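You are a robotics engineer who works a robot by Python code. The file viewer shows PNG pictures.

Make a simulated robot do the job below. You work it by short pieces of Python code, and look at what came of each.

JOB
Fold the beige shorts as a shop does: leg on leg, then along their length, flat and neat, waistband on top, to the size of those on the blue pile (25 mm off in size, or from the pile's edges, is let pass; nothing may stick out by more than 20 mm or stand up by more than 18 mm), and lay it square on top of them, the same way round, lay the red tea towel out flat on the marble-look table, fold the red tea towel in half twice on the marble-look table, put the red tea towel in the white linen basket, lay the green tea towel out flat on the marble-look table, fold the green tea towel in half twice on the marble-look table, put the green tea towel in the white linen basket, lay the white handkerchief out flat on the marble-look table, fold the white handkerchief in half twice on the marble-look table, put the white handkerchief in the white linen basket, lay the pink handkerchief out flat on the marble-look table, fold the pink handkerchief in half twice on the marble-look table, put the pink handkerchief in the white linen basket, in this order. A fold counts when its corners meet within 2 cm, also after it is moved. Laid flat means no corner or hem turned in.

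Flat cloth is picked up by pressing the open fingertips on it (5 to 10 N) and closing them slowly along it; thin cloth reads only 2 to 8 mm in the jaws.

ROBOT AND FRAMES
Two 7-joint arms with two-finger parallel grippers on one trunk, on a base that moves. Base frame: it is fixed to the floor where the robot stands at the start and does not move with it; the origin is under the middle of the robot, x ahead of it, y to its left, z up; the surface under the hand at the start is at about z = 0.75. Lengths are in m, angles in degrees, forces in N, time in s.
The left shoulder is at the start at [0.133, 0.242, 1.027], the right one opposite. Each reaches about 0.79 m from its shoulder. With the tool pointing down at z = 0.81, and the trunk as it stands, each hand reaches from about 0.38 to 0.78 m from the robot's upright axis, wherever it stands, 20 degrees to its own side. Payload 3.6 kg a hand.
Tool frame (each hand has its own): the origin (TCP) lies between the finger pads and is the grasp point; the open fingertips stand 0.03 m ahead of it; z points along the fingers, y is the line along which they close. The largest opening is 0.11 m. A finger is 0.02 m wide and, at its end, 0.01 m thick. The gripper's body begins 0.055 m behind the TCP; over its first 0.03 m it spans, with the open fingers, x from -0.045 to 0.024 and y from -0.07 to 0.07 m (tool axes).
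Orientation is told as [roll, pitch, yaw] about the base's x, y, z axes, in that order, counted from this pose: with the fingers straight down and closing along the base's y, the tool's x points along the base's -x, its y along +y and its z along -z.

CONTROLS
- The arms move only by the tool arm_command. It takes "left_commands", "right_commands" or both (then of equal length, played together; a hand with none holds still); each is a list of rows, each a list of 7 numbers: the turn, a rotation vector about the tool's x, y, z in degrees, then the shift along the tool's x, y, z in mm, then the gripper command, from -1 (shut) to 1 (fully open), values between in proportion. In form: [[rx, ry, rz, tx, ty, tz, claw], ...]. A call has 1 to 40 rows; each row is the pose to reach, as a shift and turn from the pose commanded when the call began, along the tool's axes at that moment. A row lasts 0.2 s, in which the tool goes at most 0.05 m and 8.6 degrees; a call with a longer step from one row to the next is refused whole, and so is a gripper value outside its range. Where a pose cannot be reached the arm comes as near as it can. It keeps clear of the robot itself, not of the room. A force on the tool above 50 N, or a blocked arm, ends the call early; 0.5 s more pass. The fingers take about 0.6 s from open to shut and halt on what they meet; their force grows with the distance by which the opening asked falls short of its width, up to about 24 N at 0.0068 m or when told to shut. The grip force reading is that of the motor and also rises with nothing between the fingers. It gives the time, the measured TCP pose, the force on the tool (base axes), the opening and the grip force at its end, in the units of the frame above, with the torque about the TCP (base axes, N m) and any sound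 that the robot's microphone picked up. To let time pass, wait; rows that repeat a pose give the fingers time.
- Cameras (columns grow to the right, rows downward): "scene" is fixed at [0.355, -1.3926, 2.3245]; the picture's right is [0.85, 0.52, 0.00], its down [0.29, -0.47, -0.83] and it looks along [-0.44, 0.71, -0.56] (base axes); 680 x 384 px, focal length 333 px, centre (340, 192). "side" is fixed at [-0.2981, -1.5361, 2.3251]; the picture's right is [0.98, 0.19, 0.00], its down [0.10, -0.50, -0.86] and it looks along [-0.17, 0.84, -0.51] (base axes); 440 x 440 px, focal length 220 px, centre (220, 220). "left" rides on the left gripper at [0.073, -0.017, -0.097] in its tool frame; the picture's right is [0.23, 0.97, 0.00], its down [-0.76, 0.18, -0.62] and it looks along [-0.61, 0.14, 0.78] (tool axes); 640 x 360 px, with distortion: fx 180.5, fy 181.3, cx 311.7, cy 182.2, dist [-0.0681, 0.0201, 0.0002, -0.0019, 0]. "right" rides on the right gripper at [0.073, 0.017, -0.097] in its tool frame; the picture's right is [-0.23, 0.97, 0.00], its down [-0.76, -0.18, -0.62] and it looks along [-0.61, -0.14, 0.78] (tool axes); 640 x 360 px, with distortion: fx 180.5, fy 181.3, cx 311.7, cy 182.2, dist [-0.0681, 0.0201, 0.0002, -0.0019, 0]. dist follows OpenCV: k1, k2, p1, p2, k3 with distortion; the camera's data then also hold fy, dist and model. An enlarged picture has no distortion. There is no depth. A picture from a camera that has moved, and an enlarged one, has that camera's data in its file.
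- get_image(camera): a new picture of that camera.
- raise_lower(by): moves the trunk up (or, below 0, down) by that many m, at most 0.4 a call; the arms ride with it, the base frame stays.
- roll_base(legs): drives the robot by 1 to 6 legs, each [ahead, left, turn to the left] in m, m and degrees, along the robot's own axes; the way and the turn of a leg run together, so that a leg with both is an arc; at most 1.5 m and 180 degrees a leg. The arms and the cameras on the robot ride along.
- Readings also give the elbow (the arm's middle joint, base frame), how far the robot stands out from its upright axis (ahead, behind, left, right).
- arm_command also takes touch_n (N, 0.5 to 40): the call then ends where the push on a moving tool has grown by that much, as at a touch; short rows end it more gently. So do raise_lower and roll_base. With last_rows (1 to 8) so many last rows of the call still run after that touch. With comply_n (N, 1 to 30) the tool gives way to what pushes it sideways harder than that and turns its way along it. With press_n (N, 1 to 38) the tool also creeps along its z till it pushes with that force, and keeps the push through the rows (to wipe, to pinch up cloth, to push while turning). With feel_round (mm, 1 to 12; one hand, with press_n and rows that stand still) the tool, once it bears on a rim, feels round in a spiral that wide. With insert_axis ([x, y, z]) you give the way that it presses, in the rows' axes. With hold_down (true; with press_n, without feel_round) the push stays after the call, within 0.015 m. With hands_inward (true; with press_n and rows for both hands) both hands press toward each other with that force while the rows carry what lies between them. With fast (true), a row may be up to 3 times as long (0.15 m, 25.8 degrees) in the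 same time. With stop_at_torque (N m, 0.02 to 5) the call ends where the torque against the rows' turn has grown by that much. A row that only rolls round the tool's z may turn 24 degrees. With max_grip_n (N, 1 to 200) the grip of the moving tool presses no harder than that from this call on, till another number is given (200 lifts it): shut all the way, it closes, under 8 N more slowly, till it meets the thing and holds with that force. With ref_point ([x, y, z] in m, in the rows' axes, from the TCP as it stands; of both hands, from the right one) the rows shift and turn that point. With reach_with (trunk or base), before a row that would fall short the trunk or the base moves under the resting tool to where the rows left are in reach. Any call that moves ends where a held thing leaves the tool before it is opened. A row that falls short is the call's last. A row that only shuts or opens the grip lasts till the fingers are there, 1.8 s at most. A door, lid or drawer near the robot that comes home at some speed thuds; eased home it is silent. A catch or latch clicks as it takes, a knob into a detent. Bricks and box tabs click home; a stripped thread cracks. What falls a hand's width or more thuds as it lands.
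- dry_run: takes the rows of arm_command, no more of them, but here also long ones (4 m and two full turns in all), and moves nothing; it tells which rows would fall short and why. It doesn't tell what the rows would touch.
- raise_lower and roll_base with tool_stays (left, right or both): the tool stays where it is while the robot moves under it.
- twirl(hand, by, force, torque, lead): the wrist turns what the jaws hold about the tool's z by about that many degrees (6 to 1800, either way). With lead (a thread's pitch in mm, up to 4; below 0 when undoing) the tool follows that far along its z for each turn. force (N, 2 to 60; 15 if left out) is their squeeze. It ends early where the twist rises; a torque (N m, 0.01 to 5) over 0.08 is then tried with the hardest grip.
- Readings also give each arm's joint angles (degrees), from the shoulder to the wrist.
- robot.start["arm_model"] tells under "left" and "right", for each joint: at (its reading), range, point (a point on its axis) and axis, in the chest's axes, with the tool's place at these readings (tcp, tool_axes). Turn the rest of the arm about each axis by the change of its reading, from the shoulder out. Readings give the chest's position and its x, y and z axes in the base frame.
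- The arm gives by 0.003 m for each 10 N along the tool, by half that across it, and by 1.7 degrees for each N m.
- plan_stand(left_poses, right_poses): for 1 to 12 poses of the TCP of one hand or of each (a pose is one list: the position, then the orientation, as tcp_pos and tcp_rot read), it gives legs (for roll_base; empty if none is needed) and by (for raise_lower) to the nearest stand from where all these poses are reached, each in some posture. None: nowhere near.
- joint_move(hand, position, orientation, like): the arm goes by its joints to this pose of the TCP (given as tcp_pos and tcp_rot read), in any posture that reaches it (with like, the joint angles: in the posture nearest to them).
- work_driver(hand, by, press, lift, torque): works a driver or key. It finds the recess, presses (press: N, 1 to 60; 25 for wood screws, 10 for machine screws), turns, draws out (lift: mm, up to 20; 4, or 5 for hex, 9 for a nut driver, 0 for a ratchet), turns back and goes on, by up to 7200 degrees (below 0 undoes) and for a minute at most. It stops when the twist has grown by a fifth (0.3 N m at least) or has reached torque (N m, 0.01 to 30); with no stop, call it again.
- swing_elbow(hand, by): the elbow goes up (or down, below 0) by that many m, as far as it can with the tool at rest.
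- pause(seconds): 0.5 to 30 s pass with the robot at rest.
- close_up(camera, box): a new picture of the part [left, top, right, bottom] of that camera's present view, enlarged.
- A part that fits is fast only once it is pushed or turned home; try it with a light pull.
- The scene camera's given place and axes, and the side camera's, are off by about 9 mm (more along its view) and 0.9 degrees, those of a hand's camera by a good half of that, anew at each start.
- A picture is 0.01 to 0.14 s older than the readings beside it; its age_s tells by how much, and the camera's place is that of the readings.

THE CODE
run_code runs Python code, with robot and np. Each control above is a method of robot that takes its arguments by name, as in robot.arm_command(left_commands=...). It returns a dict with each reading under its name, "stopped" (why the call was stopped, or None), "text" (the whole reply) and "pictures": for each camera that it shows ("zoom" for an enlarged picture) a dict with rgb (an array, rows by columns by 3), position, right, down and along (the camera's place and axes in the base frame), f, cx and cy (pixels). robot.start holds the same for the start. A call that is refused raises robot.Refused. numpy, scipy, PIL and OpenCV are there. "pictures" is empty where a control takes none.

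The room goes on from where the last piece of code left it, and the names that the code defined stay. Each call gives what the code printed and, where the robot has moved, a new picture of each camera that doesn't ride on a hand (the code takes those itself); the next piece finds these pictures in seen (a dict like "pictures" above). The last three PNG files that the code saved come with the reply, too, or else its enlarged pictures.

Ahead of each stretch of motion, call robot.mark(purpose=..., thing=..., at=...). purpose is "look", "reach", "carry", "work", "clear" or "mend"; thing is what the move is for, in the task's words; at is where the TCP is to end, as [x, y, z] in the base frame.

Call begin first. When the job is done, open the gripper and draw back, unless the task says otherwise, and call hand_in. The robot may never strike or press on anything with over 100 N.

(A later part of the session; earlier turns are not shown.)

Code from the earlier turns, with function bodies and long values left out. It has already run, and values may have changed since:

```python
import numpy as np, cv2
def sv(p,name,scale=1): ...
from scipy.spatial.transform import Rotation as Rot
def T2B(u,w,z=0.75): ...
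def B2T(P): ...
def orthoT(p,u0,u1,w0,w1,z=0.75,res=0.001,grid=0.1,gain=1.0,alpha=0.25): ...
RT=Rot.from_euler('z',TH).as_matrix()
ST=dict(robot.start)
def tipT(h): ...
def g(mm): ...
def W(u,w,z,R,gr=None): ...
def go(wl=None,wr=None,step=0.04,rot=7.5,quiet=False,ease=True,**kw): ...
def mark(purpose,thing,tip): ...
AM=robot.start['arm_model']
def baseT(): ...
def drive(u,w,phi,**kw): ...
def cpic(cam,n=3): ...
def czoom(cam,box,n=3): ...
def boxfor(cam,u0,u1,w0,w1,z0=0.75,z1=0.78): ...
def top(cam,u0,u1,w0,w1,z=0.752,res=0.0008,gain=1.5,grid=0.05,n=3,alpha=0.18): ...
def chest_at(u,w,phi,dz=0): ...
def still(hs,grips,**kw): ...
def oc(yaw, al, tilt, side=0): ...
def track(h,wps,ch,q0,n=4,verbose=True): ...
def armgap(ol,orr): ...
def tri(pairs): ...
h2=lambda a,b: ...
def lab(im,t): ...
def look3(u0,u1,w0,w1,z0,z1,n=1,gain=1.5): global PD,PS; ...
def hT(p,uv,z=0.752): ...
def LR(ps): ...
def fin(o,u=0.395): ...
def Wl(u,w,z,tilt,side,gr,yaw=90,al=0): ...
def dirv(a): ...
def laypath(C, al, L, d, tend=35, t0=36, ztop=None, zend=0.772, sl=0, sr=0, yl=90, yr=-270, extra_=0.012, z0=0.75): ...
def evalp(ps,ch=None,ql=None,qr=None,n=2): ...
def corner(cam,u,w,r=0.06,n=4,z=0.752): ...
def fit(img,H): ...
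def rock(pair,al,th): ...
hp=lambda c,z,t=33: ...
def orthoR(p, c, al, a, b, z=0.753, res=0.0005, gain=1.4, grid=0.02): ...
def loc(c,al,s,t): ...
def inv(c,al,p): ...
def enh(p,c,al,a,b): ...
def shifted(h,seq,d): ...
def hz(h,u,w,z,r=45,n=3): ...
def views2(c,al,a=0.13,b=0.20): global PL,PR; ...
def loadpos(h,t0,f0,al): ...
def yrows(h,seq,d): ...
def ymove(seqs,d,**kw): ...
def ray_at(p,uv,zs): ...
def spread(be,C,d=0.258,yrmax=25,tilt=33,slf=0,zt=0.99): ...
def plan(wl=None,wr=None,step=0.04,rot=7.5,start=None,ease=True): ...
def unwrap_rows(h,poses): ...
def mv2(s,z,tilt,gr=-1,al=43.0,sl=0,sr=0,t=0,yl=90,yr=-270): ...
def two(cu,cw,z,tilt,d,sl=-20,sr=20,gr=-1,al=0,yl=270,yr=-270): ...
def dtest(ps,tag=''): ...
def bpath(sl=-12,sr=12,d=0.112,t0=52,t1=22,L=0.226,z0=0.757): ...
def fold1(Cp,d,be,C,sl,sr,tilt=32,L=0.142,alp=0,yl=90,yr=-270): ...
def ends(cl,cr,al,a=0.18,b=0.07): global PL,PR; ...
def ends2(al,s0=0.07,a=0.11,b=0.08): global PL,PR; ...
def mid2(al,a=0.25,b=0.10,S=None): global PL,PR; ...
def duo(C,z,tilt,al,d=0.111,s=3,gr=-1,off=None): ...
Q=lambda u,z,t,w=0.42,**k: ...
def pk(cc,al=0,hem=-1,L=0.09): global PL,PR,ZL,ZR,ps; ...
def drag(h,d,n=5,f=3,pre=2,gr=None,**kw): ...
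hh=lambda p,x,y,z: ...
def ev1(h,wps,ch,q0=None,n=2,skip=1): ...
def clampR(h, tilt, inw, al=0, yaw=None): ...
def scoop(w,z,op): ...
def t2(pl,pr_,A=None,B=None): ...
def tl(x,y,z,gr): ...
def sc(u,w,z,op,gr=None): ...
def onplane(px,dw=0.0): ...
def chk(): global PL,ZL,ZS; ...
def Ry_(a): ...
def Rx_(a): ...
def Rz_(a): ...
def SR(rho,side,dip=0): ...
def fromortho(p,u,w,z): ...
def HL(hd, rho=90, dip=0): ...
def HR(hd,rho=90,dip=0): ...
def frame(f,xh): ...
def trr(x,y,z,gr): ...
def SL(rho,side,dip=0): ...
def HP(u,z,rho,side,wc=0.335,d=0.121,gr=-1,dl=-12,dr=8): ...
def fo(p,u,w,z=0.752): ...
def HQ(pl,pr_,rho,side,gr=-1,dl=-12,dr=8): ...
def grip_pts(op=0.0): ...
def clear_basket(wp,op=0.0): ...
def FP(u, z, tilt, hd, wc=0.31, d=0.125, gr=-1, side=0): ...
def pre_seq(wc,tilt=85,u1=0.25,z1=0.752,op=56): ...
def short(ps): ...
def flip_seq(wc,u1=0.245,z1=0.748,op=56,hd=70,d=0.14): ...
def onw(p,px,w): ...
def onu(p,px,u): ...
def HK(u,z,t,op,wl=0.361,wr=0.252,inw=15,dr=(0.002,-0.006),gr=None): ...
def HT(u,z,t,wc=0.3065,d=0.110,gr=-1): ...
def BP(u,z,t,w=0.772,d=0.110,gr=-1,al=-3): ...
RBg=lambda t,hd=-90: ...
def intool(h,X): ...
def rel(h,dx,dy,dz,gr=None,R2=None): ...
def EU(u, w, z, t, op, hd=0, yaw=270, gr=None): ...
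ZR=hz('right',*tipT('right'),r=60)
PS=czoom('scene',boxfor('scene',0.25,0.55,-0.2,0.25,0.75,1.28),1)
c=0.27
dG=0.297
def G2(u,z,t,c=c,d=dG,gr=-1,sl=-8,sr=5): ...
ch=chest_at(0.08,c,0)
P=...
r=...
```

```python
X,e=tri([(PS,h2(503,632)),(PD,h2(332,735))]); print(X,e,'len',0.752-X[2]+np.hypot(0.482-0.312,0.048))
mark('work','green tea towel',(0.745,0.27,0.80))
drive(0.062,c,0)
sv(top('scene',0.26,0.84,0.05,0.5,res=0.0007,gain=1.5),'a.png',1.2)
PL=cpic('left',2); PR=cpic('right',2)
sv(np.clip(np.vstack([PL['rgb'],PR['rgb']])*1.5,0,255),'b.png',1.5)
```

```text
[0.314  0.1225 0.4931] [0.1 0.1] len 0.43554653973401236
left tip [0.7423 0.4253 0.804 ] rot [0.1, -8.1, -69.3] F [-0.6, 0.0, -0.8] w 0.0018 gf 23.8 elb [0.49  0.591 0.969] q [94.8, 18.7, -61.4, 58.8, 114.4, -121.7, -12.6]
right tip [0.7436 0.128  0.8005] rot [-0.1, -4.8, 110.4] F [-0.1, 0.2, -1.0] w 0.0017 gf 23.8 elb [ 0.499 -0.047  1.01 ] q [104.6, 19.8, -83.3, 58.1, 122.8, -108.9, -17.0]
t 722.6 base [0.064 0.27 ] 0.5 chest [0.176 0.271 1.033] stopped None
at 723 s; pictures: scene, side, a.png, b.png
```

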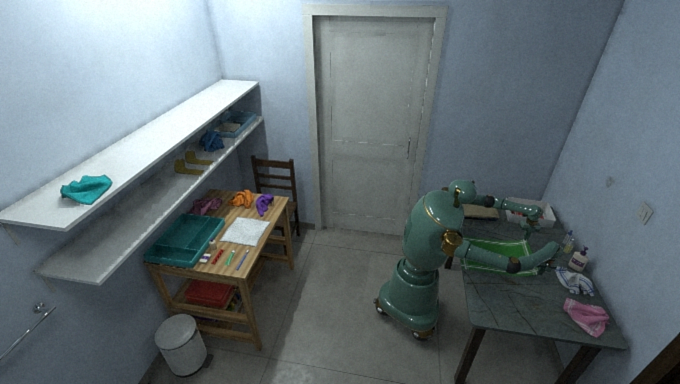

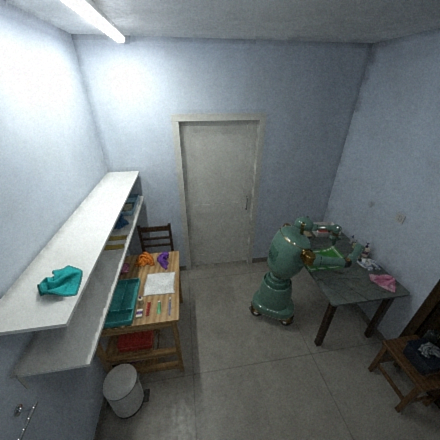

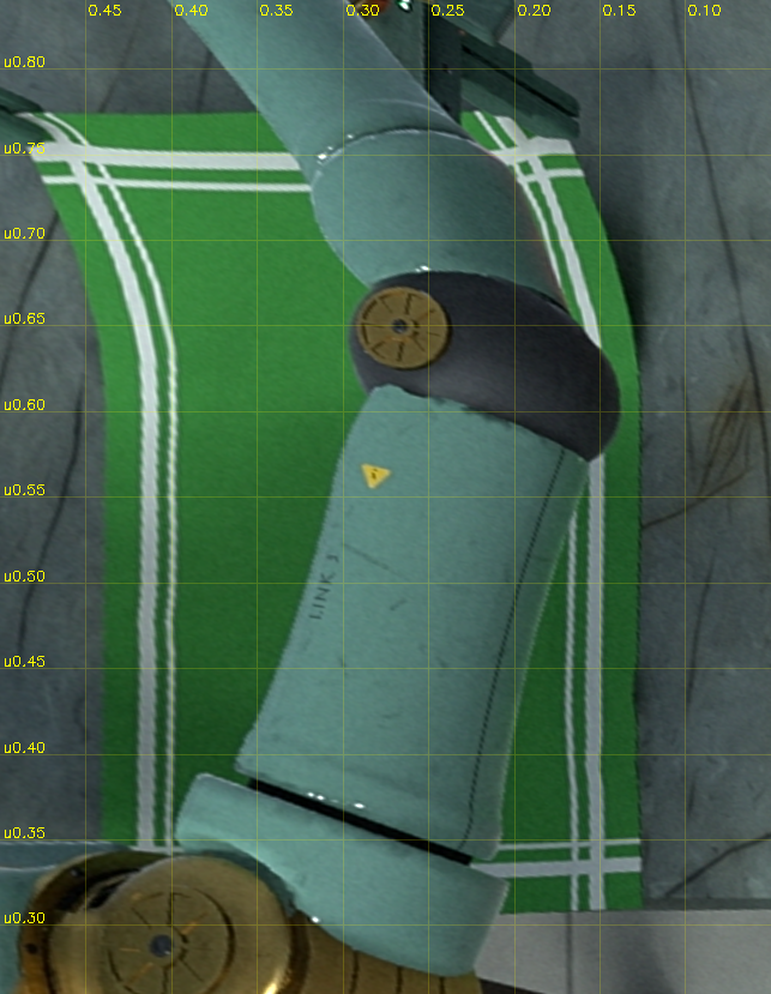

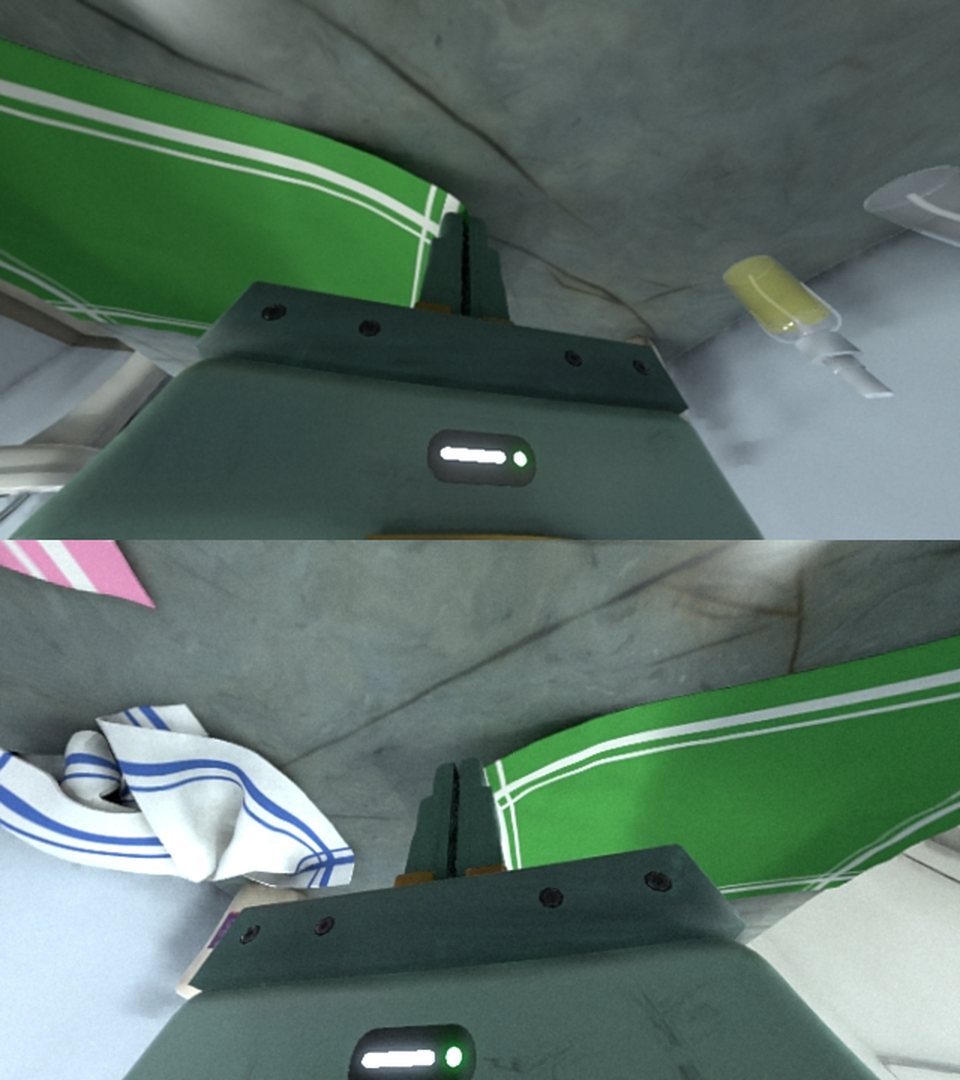

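```python
c=0.2765
def G3(u,z,t,gr=-1): 
    a,b=two(u,c,z,t,dG,sl=-8,sr=5,gr=gr); return (a[0]+RT@np.array([0.002,0,0.001]),a[1],gr),b
lay=[G3(0.760,0.785,-1),G3(0.768,0.762,-3)]
out=[G3(0.779,0.762,-1,g(15)),G3(0.79,0.772,4,g(15)),G3(0.79,0.81,8,g(20))]
print(short(lay+out)[:2])
r=go(*LR(lay),step=0.012,quiet=True)
mark('clear','green tea towel',(0.79,c,0.81))
r=still(['left','right'],[g(15)])
r=go(*LR(out),step=0.015)
sv(top('scene',0.26,0.84,0.05,0.5,res=0.0007,gain=1.5),'a.png',1.2)
PL=cpic('left',2); PR=cpic('right',2)
sv(np.clip(np.vstack([PL['rgb'],PR['rgb']])*1.5,0,255),'b.png',1.5)
```

```text
(5, '--')
  >> left joints allow a turn about the tool's z of: [140.0, -200.0] | right joints allow a turn about the tool's z of: [210.0, -140.0]
  >> left_mean force: [-0.37, -0.03, -0.59] | right_mean force: [-0.12, 0.14, -0.75] | left joints allow a turn about the tool's z of: [140.0, -200.0] | right joints allow a turn about the tool's z of: [210.0, -140.0]
  >> left joints allow a turn about the tool's z of: [140.0, -200.0] | right joints allow a turn about the tool's z of: [220.0, -150.0]
left tip [0.7923 0.425  0.8153] rot [7.9, -7.9, -71.4] F [-0.3, 0.3, -0.5] w 0.0209 gf 0.1 elb [0.498 0.565 0.983] q [97.5, 13.7, -59.5, 47.7, 102.9, -111.9, -26.1]
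right tip [0.7904 0.1275 0.8098] rot [-8.0, -5.1, 110.6] F [0.0, 0.0, -0.8] w 0.0207 gf 0.1 elb [ 0.503 -0.027  1.013] q [104.9, 16.1, -81.0, 49.8, 113.6, -101.5, -25.3]
t 726.9 base [0.064 0.27 ] 0.5 chest [0.176 0.271 1.033] stopped None
at 727 s; pictures: scene, side, a.png, b.png
```

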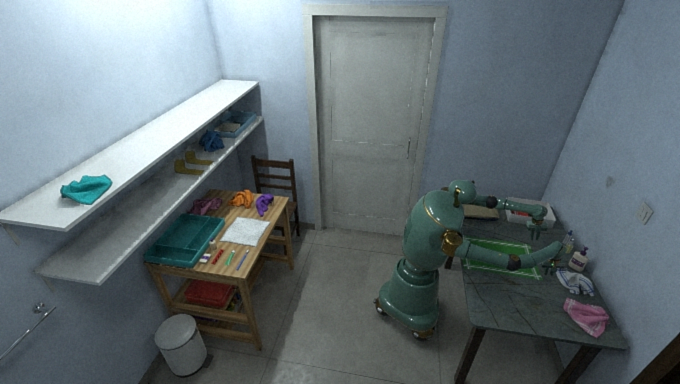

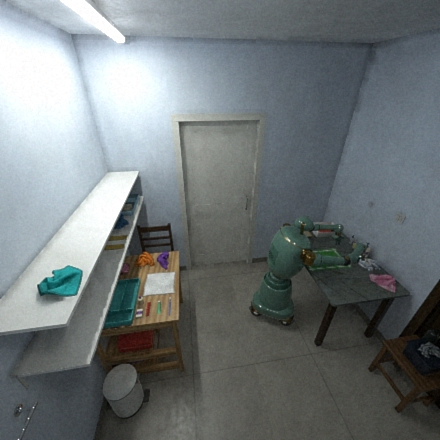

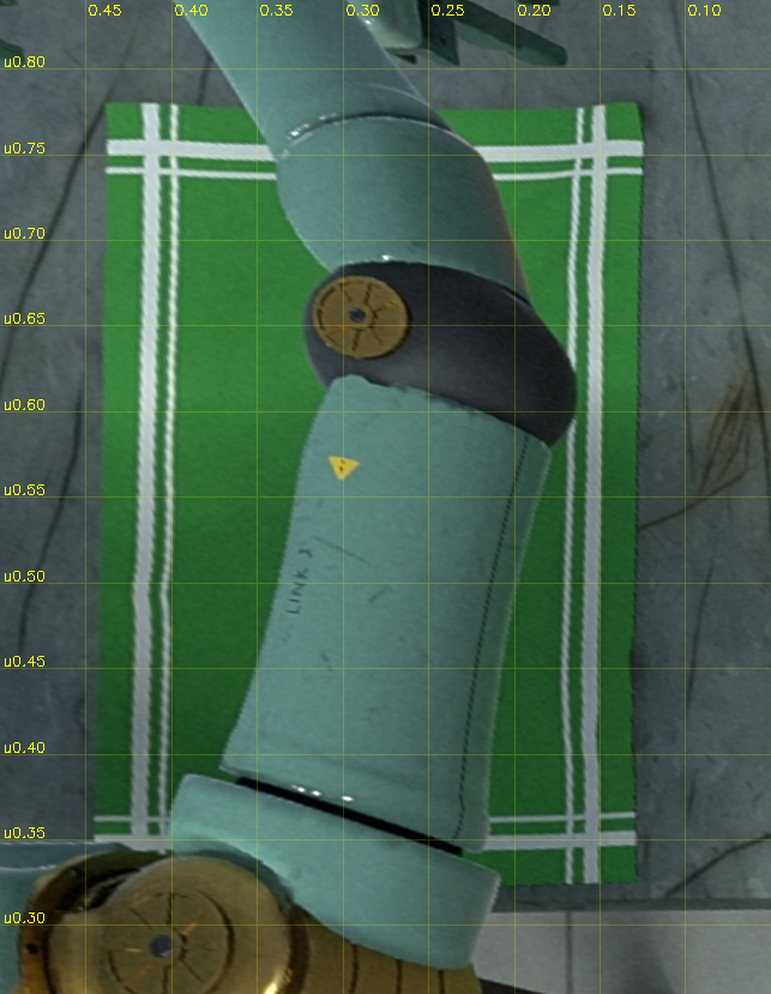

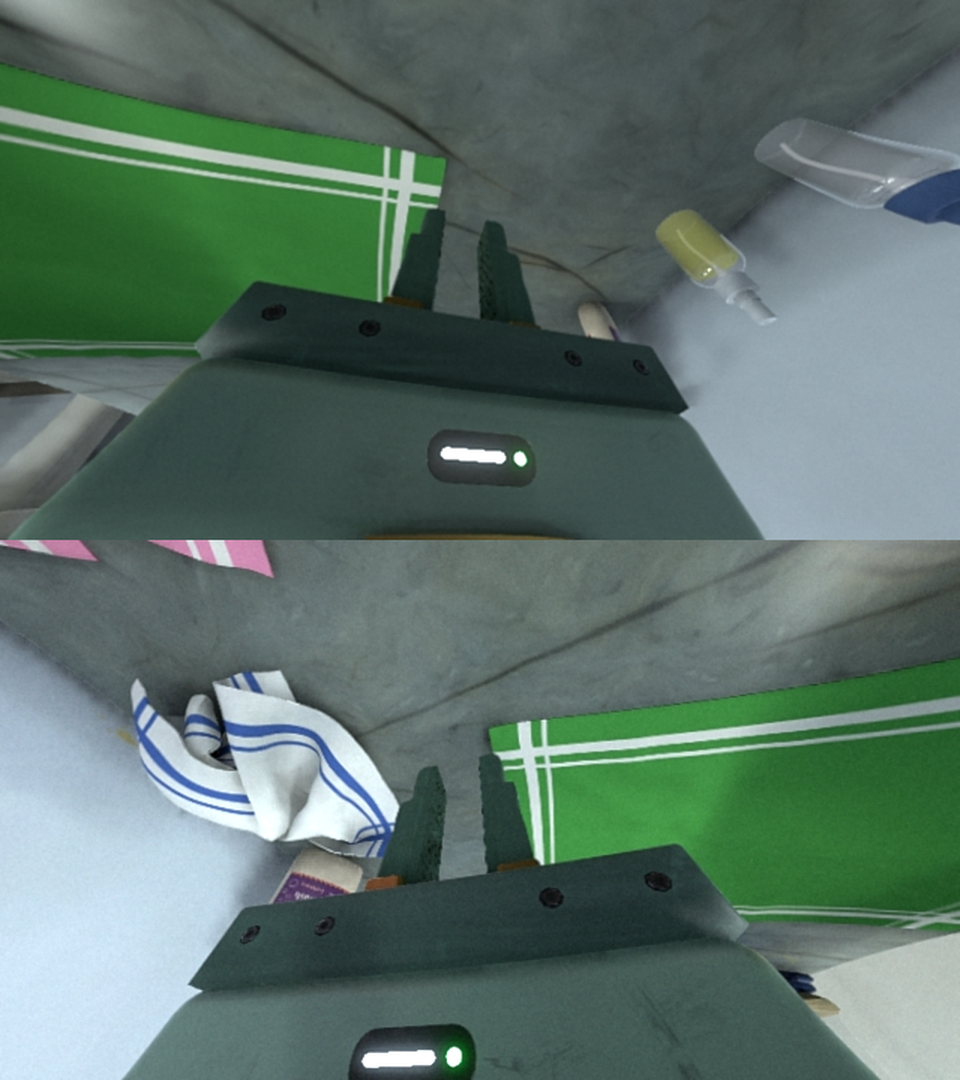

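```python
WH1=hz('right',0.97,0.16,0.76,r=55); sv(np.clip(WH1['rgb']*1.3,0,255),'a.png',2)
def F1(w,h,t,un=0.354,uf=0.750,gr=-1,sl=0,sr=0,dw=(0,0)):
    return (W(un,w+dw[0],0.756+h,oc(270,90,t,sl),gr),W(uf,w+dw[1],0.750+h,oc(-270,90,t,sr),gr))
def f1path(w0,sl,sr):
    k=dict(sl=sl,sr=sr)
    return [F1(w0,0.04,0),F1(w0,0,0),F1(w0-0.05,0.07,10,sl=sl/2,sr=sr/2),F1(w0-0.10,0.112,20,**k),F1(w0-0.18,0.075,30,**k),F1(w0-0.225,0.018,32,**k),F1(w0-0.27,0.05,32,**k)]
for ub,wb,phi in[(0.06,0.10,35),(0.06,0.04,45),(0.03,0.04,45),(0.06,0.0,55),(0.03,0.10,40),(0.06,0.14,25),(0.0,0.05,35)]:
    print(ub,wb,phi,evalp(f1path(0.416,-10,-10),ch=chest_at(ub,wb,phi),n=2))
```

```text
0.06 0.1 35  l e0.054/14 marg [35, 1, 50, 14, 12, 1, 3] minelbz 0.96 r e0.012/3 marg [65, 18, 69, 9, 50, 58, 73] minelbz 0.96 gap 0.150
0.06 0.04 45  l e0.045/11 marg [40, 1, 49, 22, 19, 1, 15] minelbz 0.96 r e0.011/3 marg [65, 26, 69, 9, 50, 58, 75] minelbz 0.99 gap 0.150
0.03 0.04 45  l e0.047/12 marg [42, 1, 50, 29, 23, 1, 22] minelbz 0.95 r e0.022/6 marg [64, 25, 69, 9, 53, 60, 72] minelbz 0.99 gap 0.151
0.06 0.0 55  l e0.046/12 marg [45, 1, 51, 30, 29, 1, 31] minelbz 0.94 r e0.005/1 marg [65, 36, 69, 9, 49, 56, 76] minelbz 1.00 gap 0.150
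0.03 0.1 40  l e0.067/17 marg [38, 1, 50, 26, 18, 1, 16] minelbz 0.94 r e0.012/3 marg [65, 26, 69, 9, 50, 58, 66] minelbz 0.98 gap 0.151
0.06 0.14 25  l e0.051/13 marg [33, 1, 48, 6, 13, 6, 1] minelbz 0.98 r e0.022/6 marg [63, 10, 64, 9, 50, 60, 70] minelbz 0.96 gap 0.151
0.0 0.05 35  l e0.026/7 marg [41, 1, 47, 26, 21, 1, 16] minelbz 0.98 r e0.054/14 marg [64, 19, 76, 9, 62, 58, 66] minelbz 0.90 gap 0.163
at 727 s; pictures: a.png
```

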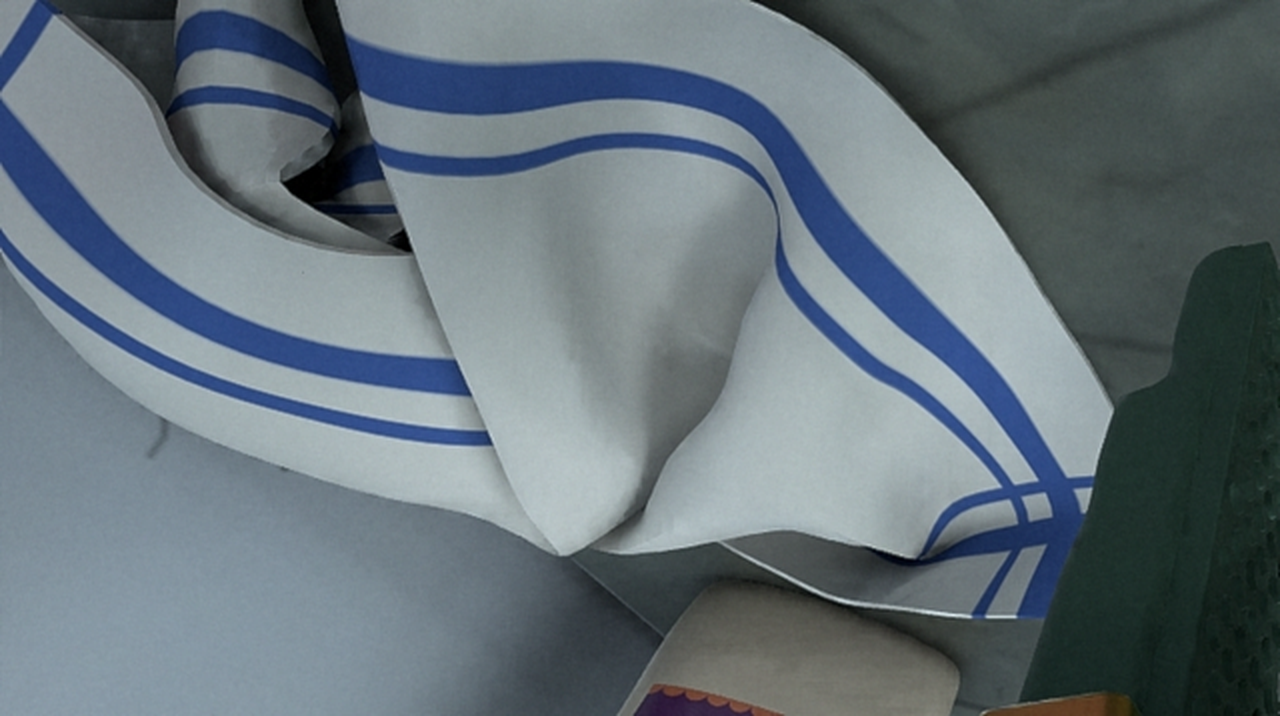

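```python
def f1path(w0,sl,sr,t=30):
    k=dict(sl=sl,sr=sr)
    return [F1(w0,0.04,0),F1(w0,0,0),F1(w0-0.05,0.07,t/3,sl=sl/2,sr=sr/2),F1(w0-0.10,0.112,t*0.65,**k),F1(w0-0.18,0.075,t,**k),F1(w0-0.225,0.018,t,**k),F1(w0-0.255,0.06,t-8,**k)]
def evs(ps,ch,ql=None,qr=None):
    A,B=LR(ps); o={}
    for h,w,q in(('left',A,ql),('right',B,qr)):
        t=track(h,w,ch,ST[h+'_joint angles'] if q is None else q,n=2,verbose=False)[1:]; o[h]=t
    s=''
    for h,t in o.items():
        lo,hi=np.array(AM[h]['range']).T; Q_=np.array([x[0] for x in t]); m=np.minimum(Q_-lo,hi-Q_); e=[x[1] for x in t]
        s+=' %s e%.3f@%d marg %s'%(h[0],max(e),int(np.argmax(e)),np.round(m.min(0)).astype(int).tolist())
    return s+' gap %.3f'%armgap(o['left'],o['right'])
for ub,wb,phi in[(0.06,-0.02,45),(0.06,-0.08,45),(0.06,-0.08,55),(0.07,0.0,35),(0.07,-0.05,40),(0.05,-0.12,60)]:
    print(ub,wb,phi,evs(f1path(0.416,-25,-10,28),chest_at(ub,wb,phi)))
```

```text
0.06 -0.02 45  l e0.000@6 marg [46, 10, 44, 8, 40, 15, 25] r e0.035@2 marg [65, 23, 69, 9, 58, 61, 75] gap 0.202
0.06 -0.08 45  l e0.000@7 marg [52, 20, 38, 8, 41, 39, 43] r e0.062@2 marg [64, 20, 72, 9, 65, 58, 75] gap 0.259
0.06 -0.08 55  l e0.000@10 marg [56, 14, 44, 18, 42, 33, 54] r e0.038@2 marg [65, 32, 69, 9, 58, 61, 76] gap 0.217
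0.07 0.0 35  l e0.012@6 marg [54, 9, 39, 1, 33, 15, 13] r e0.049@2 marg [63, 12, 61, 9, 55, 63, 74] gap 0.223
0.07 -0.05 40  l e0.001@7 marg [47, 15, 36, 1, 40, 40, 30] r e0.058@2 marg [63, 15, 65, 9, 61, 61, 75] gap 0.252
0.05 -0.12 60  l e0.000@0 marg [64, 16, 47, 25, 46, 42, 71] r e0.048@2 marg [63, 36, 70, 9, 61, 61, 75] gap 0.229
at 727 s; pictures: none, as the robot has not moved
```

```python
def f1path(w0,sl,sr,t=30,s0=(0,0)):
    k=dict(sl=sl,sr=sr); k0=dict(sl=s0[0],sr=s0[1],un=0.356,uf=0.746); k.update(un=0.356,uf=0.746)
    return [F1(w0,0.04,0,**k0),F1(w0,0,0,**k0),F1(w0-0.05,0.07,t/3,sl=sl/2,sr=sr/2,un=0.356,uf=0.746),F1(w0-0.10,0.112,t*0.65,**k),F1(w0-0.18,0.075,t,**k),F1(w0-0.225,0.018,t,**k),F1(w0-0.255,0.06,t-8,**k)]
for ub,wb,phi,sl,s0 in[(0.07,0.02,50,-30,0),(0.07,0.0,55,-30,0),(0.07,0.0,48,-25,-7),(0.07,-0.03,55,-25,-5),(0.07,0.04,45,-32,-4),(0.07,-0.04,65,-25,0)]:
    print(ub,wb,phi,sl,s0,evs(f1path(0.416,sl,-5,28,(0,s0)),chest_at(ub,wb,phi)))
```

```text
0.07 0.02 50 -30 0  l e0.005@12 marg [47, 1, 42, 7, 41, 1, 17] r e0.003@2 marg [65, 30, 67, 10, 49, 55, 78] gap 0.170
0.07 0.0 55 -30 0  l e0.002@12 marg [51, 1, 43, 12, 41, 1, 27] r e0.000@2 marg [66, 37, 68, 13, 48, 53, 80] gap 0.165
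0.07 0.0 48 -25 -7  l e0.000@12 marg [46, 3, 44, 9, 41, 14, 25] r e0.006@2 marg [65, 25, 67, 9, 50, 59, 79] gap 0.175
0.07 -0.03 55 -25 -5  l e0.000@12 marg [52, 5, 46, 16, 41, 14, 38] r e0.006@2 marg [64, 32, 65, 9, 48, 61, 79] gap 0.174
0.07 0.04 45 -32 -4  l e0.007@12 marg [43, 1, 41, 2, 40, 1, 9] r e0.001@2 marg [65, 25, 65, 11, 48, 57, 78] gap 0.179
0.07 -0.04 65 -25 0  l e0.005@12 marg [58, 1, 50, 25, 42, 10, 54] r e0.000@0 marg [67, 46, 62, 26, 48, 52, 80] gap 0.152
at 727 s; pictures: none, as the robot has not moved
```

```python
PS=czoom('scene',boxfor('scene',-0.35,0.55,-0.3,0.65,0,0.4),2); sv(np.clip(PS['rgb']*1.8,0,255),'a.png',2)
sv(orthoT(PS,-0.35,0.55,-0.35,0.65,z=0.0,res=0.001,grid=0.1,gain=1.8),'b.png',1)
PD=czoom('side',boxfor('side',-0.35,0.55,-0.3,0.65,0,0.4),2); sv(orthoT(PD,-0.35,0.55,-0.35,0.65,z=0.0,res=0.001,grid=0.1,gain=1.8),'c.png',1)
print(ST['stands out'])
```

```text
[0.78, 0.3, 0.37, 0.37]
at 727 s; pictures: a.png, b.png, c.png
```

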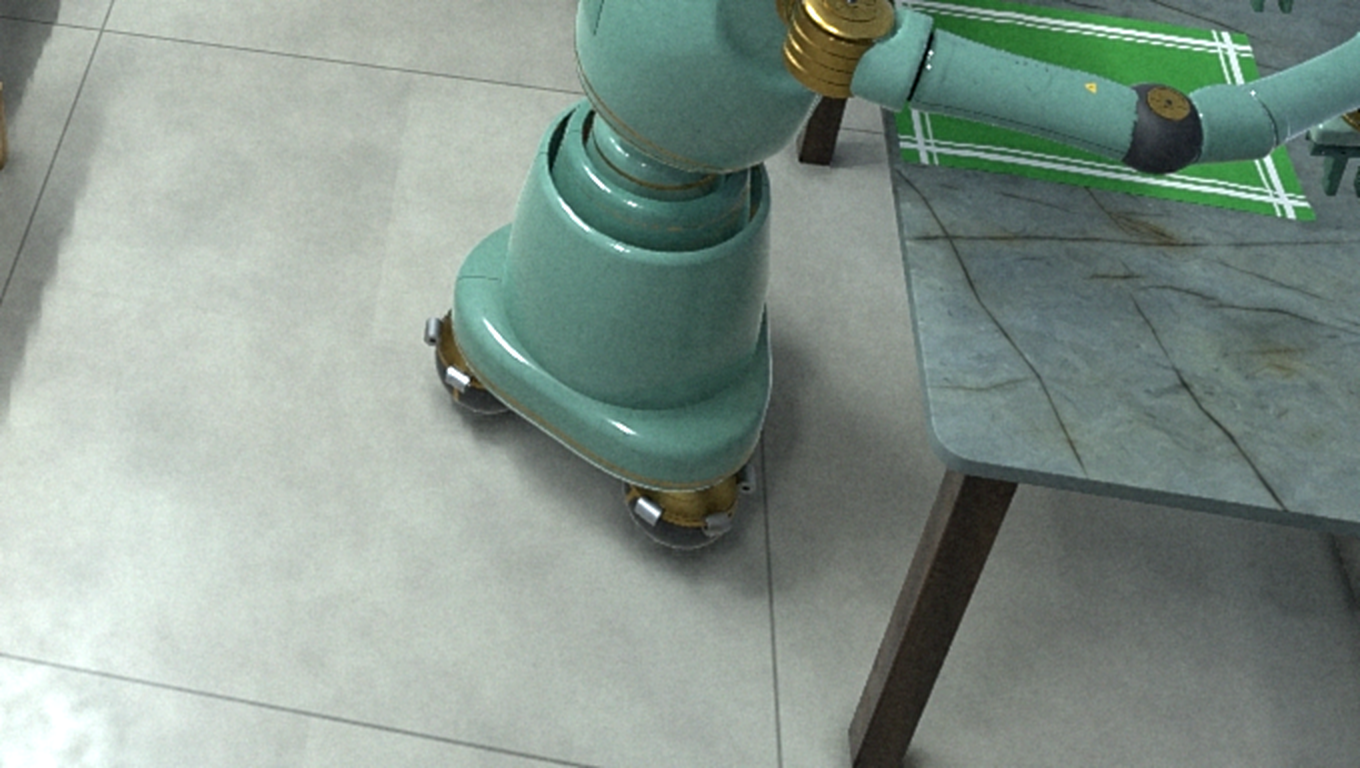

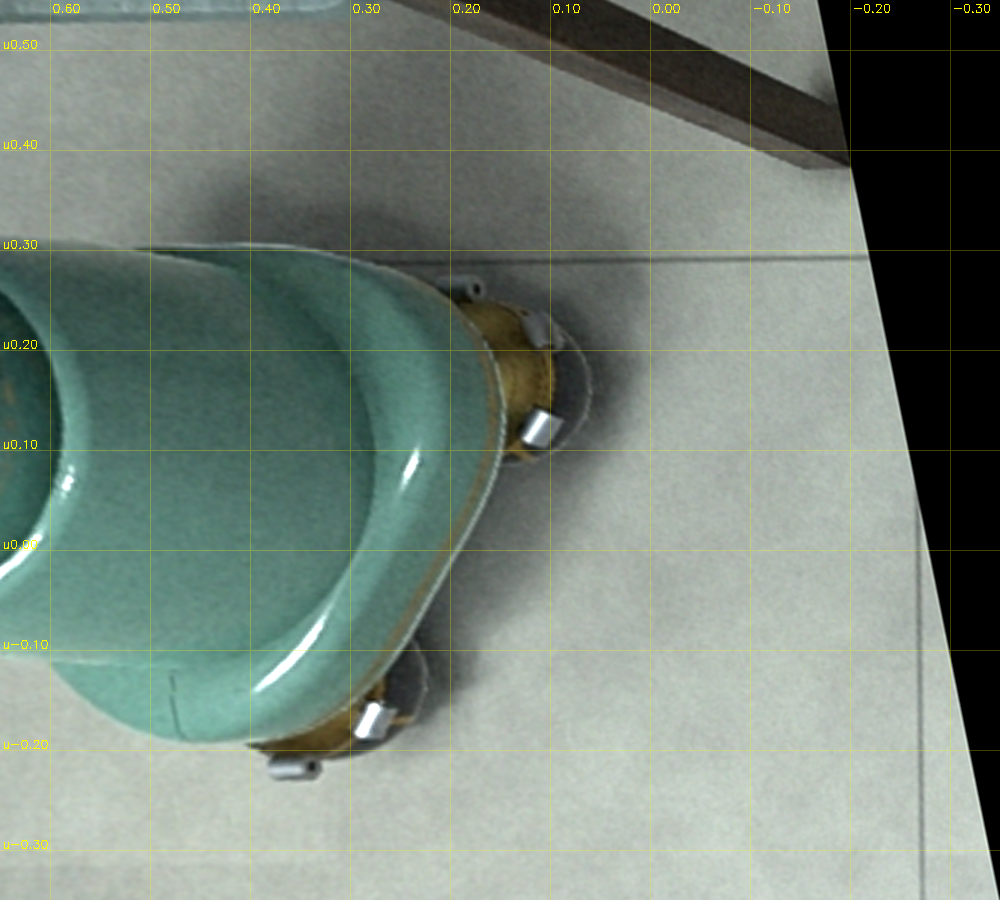

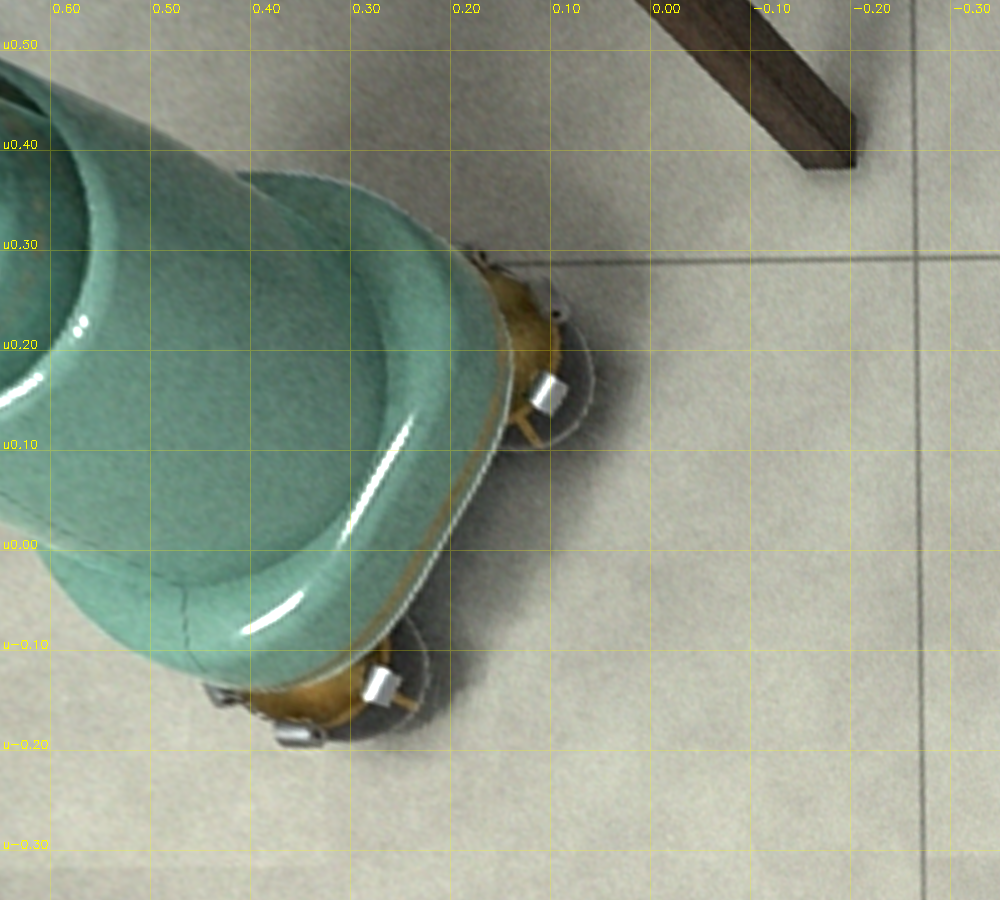

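```python
def rebase(wp,frm,to=None):
    to=baseT() if to is None else to
    Rz=Rot.from_euler('z',to[2]-frm[2],degrees=True).as_matrix()
    return (T2B(to[0],to[1],0)+Rz@(wp[0]-T2B(frm[0],frm[1],0)),Rz@wp[1],wp[2])
B1=(0.065,-0.035,59)
print(evs(f1path(0.416,-27,-5,28,(0,-3)),chest_at(*B1)))
pre=(W(0.36,0.40,0.87,oc(270,90,0),g(34)),W(0.71,0.39,0.87,oc(-270,90,0),g(34)))
Pm=[(W(0.76,0.39,0.86,oc(280,0,5),g(26)),W(0.78,0.09,0.86,oc(-265,0,5),g(26))),tuple(rebase(w_,B1) for w_ in pre)]
print([np.round(B2T(w_[0]),3) for w_ in Pm[1]]); print(evalp(Pm,n=4)); r=dtest(Pm)
```

```text
l e0.000@12 marg [56, 3, 48, 19, 41, 14, 46] r e0.003@2 marg [65, 38, 68, 9, 49, 58, 78] gap 0.165
[array([0.589, 0.246, 0.87 ]), array([ 0.764, -0.058,  0.87 ])]
 l e0.000/0 marg [57, 29, 63, 48, 30, 37, 111] minelbz 0.99 r e0.000/0 marg [59, 40, 65, 42, 40, 38, 109] minelbz 1.02 gap 0.301
 9 every row is in reach
at 727 s; pictures: scene, side
```

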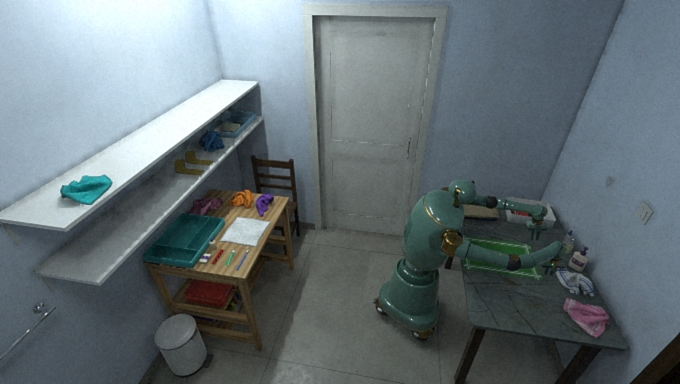

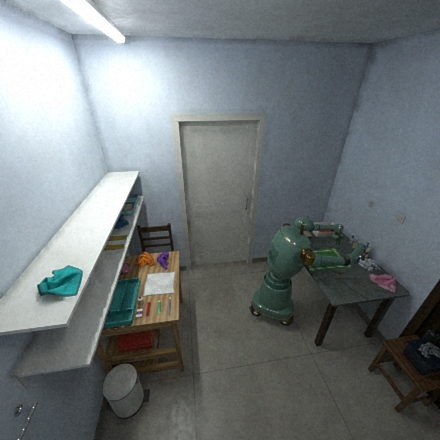

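```python
mark('reach','green tea towel',(0.55,0.41,0.87))
r=go(*LR(Pm),quiet=True)
drive(*B1)
ends((0.36,0.40),(0.745,0.40),90,a=0.08,b=0.08)
sv(top('scene',0.26,0.84,0.05,0.5,res=0.0007,gain=1.5),'b.png',1.2)
```

```text
>> left joints allow a turn about the tool's z of: [260.0, -150.0] | right joints allow a turn about the tool's z of: [250.0, -110.0]
left tip [0.3583 0.406  0.8698] rot [-0.1, -0.2, 20.6] F [-0.2, -0.4, -0.8] w 0.0337 gf 0.1 elb [0.079 0.475 1.047] q [111.3, 6.2, -82.1, 85.0, 134.0, -121.6, 62.1]
right tip [0.7077 0.3996 0.8701] rot [0.3, 0.1, -159.3] F [0.0, 0.3, -1.2] w 0.0337 gf 0.1 elb [0.596 0.137 1.041] q [109.8, 29.4, -76.0, 43.8, 124.6, -126.3, -63.0]
t 732.2 base [ 0.064 -0.037] 59.0 chest [0.123 0.064 1.033] stopped None
at 732 s; pictures: scene, side, a.png, b.png
```

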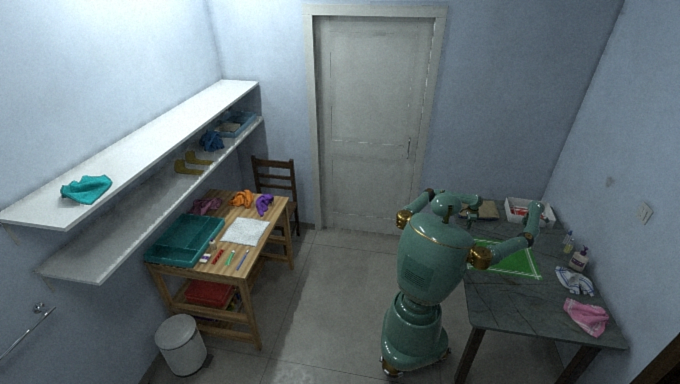

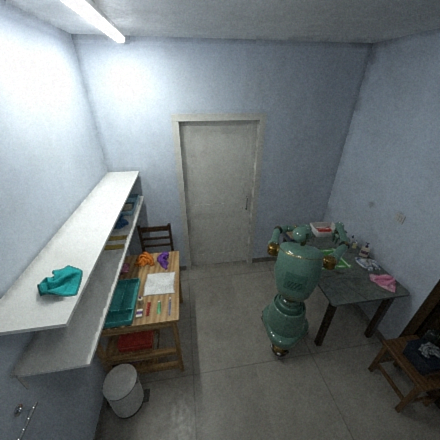

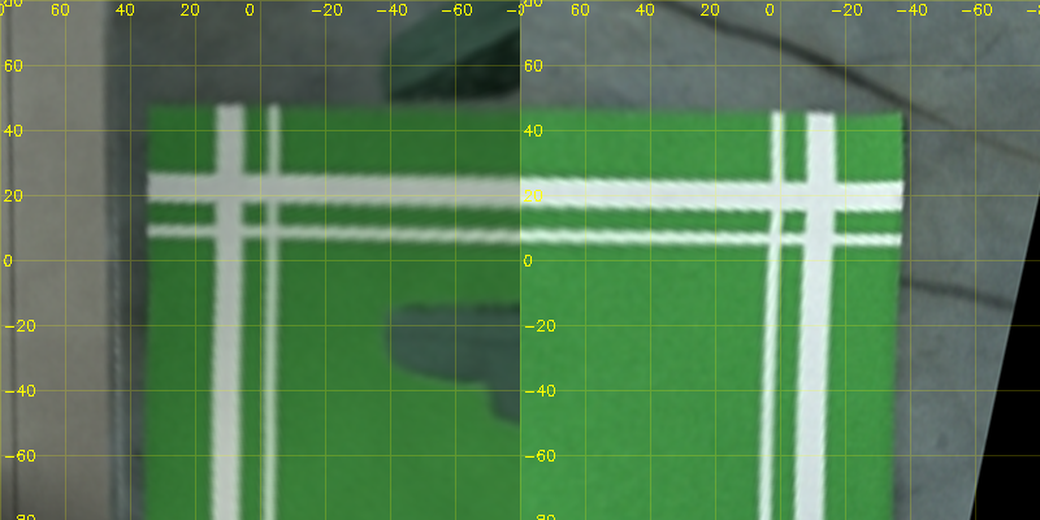

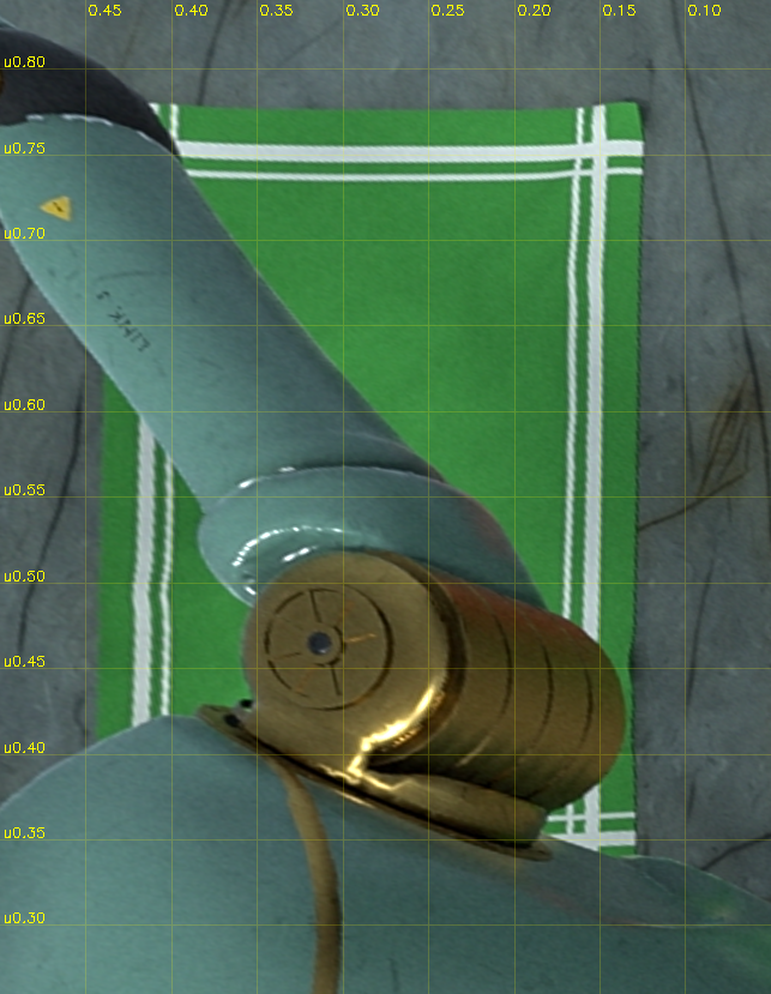

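```python
un,uf=0.3555,0.749
def F1(w,h,t,gr=-1,sl=0,sr=0,dw=(0.0015,-0.0015),du=(0,0)):
    return (W(un+du[0],w+dw[0],0.756+h,oc(270,90,t,sl),gr),W(uf+du[1],w+dw[1],0.750+h,oc(-270,90,t,sr),gr))
w0=0.4215
app=[F1(w0-0.002,0.04,2,g(34),sr=-3),F1(w0,0.005,2,g(34),sr=-3)]
k=dict(sl=-25,sr=-5)
fold=[F1(w0-0.011,0.028,4,sl=-4,sr=-3),F1(w0-0.05,0.07,10,sl=-12,sr=-4),F1(w0-0.10,0.112,18,**k),F1(w0-0.14,0.108,24,**k),F1(w0-0.18,0.075,28,**k),F1(w0-0.21,0.04,29,**k),F1(w0-0.223,0.018,29,**k)]
r=dtest(app+fold); r=dtest(app+[F1(w0,-0.002,2,g(34),sr=-3)])
```

```text
13 left hand would fall short: row 11, 12, 13 (row 11: the arm would meet the robot's body; short by 0.03 m and 2.0 degrees; the last pose is in reach with the trunk moved by 0.15 m; with reach_with the robot looks for a place from which the rows are in reach)
 5 right hand would fall short: row 5 (row 5: the arm is stretched; short by 0.011 m and 0.0 degrees; the last pose is in reach with the trunk moved by -0.1 m; with reach_with the robot looks for a place from which the rows are in reach)
at 732 s; pictures: scene, side
```

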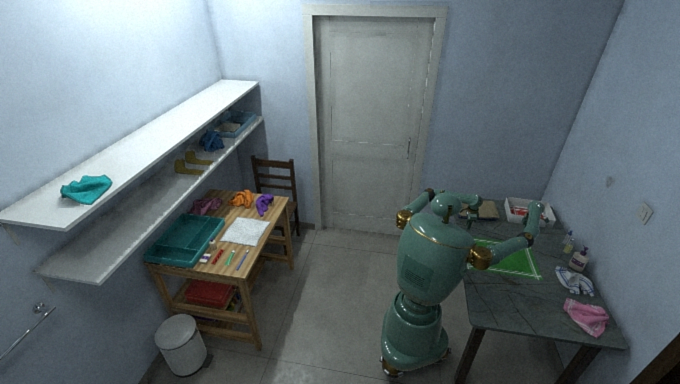

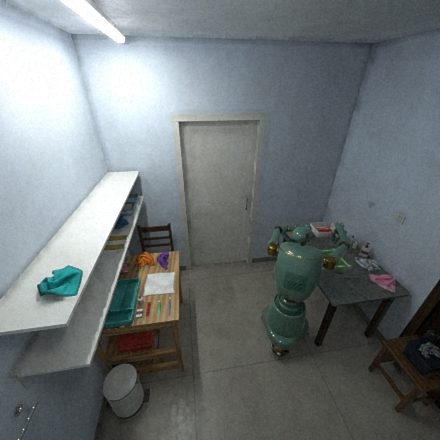

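```python
for sr0 in(-6,-8,-10):
    ap=[F1(w0-0.002,0.04,2,g(34),sr=sr0),F1(w0,0.005,2,g(34),sr=sr0),F1(w0,-0.004,2,g(34),sr=sr0)]; s=short(ap); print(sr0,s[1],s[2][:110])
def mk(t,sl,sr0=-8,tr=None):
    k=dict(sl=sl,sr=-5); 
    L=[F1(w0-0.011,0.028,3,sl=sl*0.1,sr=sr0),F1(w0-0.05,0.07,t*0.3,sl=sl*0.4,sr=-6),F1(w0-0.10,0.112,t*0.6,**k),F1(w0-0.14,0.108,t*0.8,**k),F1(w0-0.18,0.075,t,**k),F1(w0-0.21,0.04,t,**k),F1(w0-0.223,0.018,t,**k),F1(w0-0.245,0.04,t-6,**k)]
    return L
for t in(14,22,29):
    for sl in(-25,-15,-8,0):
        s=short(ap[:2]+mk(t,sl)); print(t,sl,s[1],s[2][:130] if s[1]!='--' else '')
```

```text
-6 -- every row is in reach
-8 -- every row is in reach
-10 -- every row is in reach
14 -25 L- left hand would fall short: row 12, 13, 14 (row 12: the arm would meet the robot's body; short by 0.013 m and 0.0 degrees; the las
14 -15 L- left hand would fall short: row 13, 14 (row 13: the arm would meet the robot's body; short by 0.015 m and 2.0 degrees; the last po
14 -8 L- left hand would fall short: row 14 (row 14: the arm would meet the robot's body; short by 0.014 m and 2.0 degrees; the last pose i
14 0 -- 
22 -25 L- left hand would fall short: row 11, 12, 13, 14 (row 11: the arm would meet the robot's body; short by 0.004 m and 0.0 degrees; the
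22 -15 L- left hand would fall short: row 12, 13, 14 (row 12: the arm would meet the robot's body; short by 0.015 m and 0.0 degrees; the las
22 -8 L- left hand would fall short: row 13, 14 (row 13: the arm would meet the robot's body; short by 0.021 m and 2.0 degrees; the last po
22 0 L- left hand would fall short: row 14 (row 14: joint 2 at its end (1 is at the shoulder); short by 0.012 m and 1.0 degrees; the last 
29 -25 L- left hand would fall short: row 11, 12, 13, 14 (row 11: the arm would meet the robot's body; short by 0.023 m and 2.0 degrees; the
29 -15 L- left hand would fall short: row 12, 13, 14 (row 12: the arm would meet the robot's body; short by 0.034 m and 0.0 degrees; the las
29 -8 L- left hand would fall short: row 12, 13, 14 (row 12: the arm would meet the robot's body; short by 0.018 m and 0.0 degrees; the las
29 0 L- left hand would fall short: row 12, 13, 14 (row 12: joint 2, 6 at its end (1 is at the shoulder); short by 0.024 m and 0.0 degrees
at 732 s; pictures: scene, side
```

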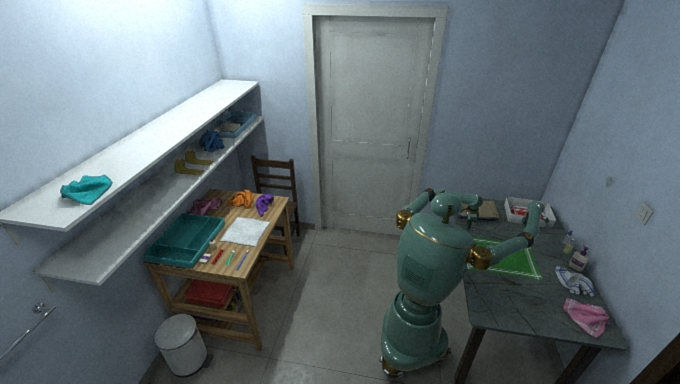

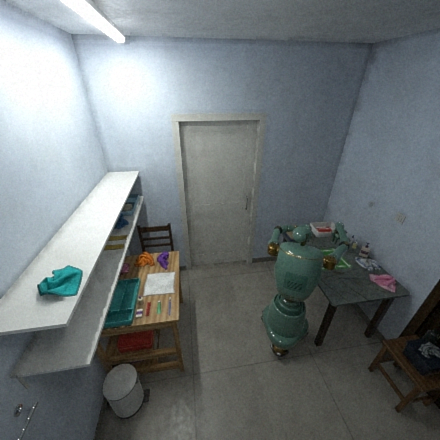

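```python
def mk(t,sl,dr=0.06,sr0=-6):
    k=dict(sl=sl,sr=-6); w1=w0+dr
    return [F1(w0+dr*0.45,0.012,12,sl=0,sr=-8),F1(w1,0.028,24,sl=0,sr=-10),F1(w1-0.045,0.072,24,sl=sl*0.4,sr=-8),F1(w1-0.10,0.112,24,**k),F1(w1-0.14,0.108,26,**k),F1(w1-0.18,0.075,t,**k),F1(w1-0.21,0.04,t,**k),F1(w1-0.223,0.018,t,**k),F1(w1-0.25,0.04,t-6,**k)]
ap=[F1(w0-0.002,0.04,2,g(34),sr=-6),F1(w0,0.005,2,g(34),sr=-6)]
for dr in(0.04,0.06,0.075):
    for sl in(-12,-6):
        s=short(ap+mk(29,sl,dr)); print(dr,sl,s[1],s[2][:150] if s[1]!='--' else '')
```

```text
0.04 -12 L- left hand would fall short: row 16 (row 16: the arm would meet the robot's body; short by 0.006 m and 1.0 degrees; the last pose is in reach with the 
0.04 -6 -- 
0.06 -12 -- 
0.06 -6 -- 
0.075 -12 -- 
0.075 -6 --
at 732 s; pictures: scene, side
```

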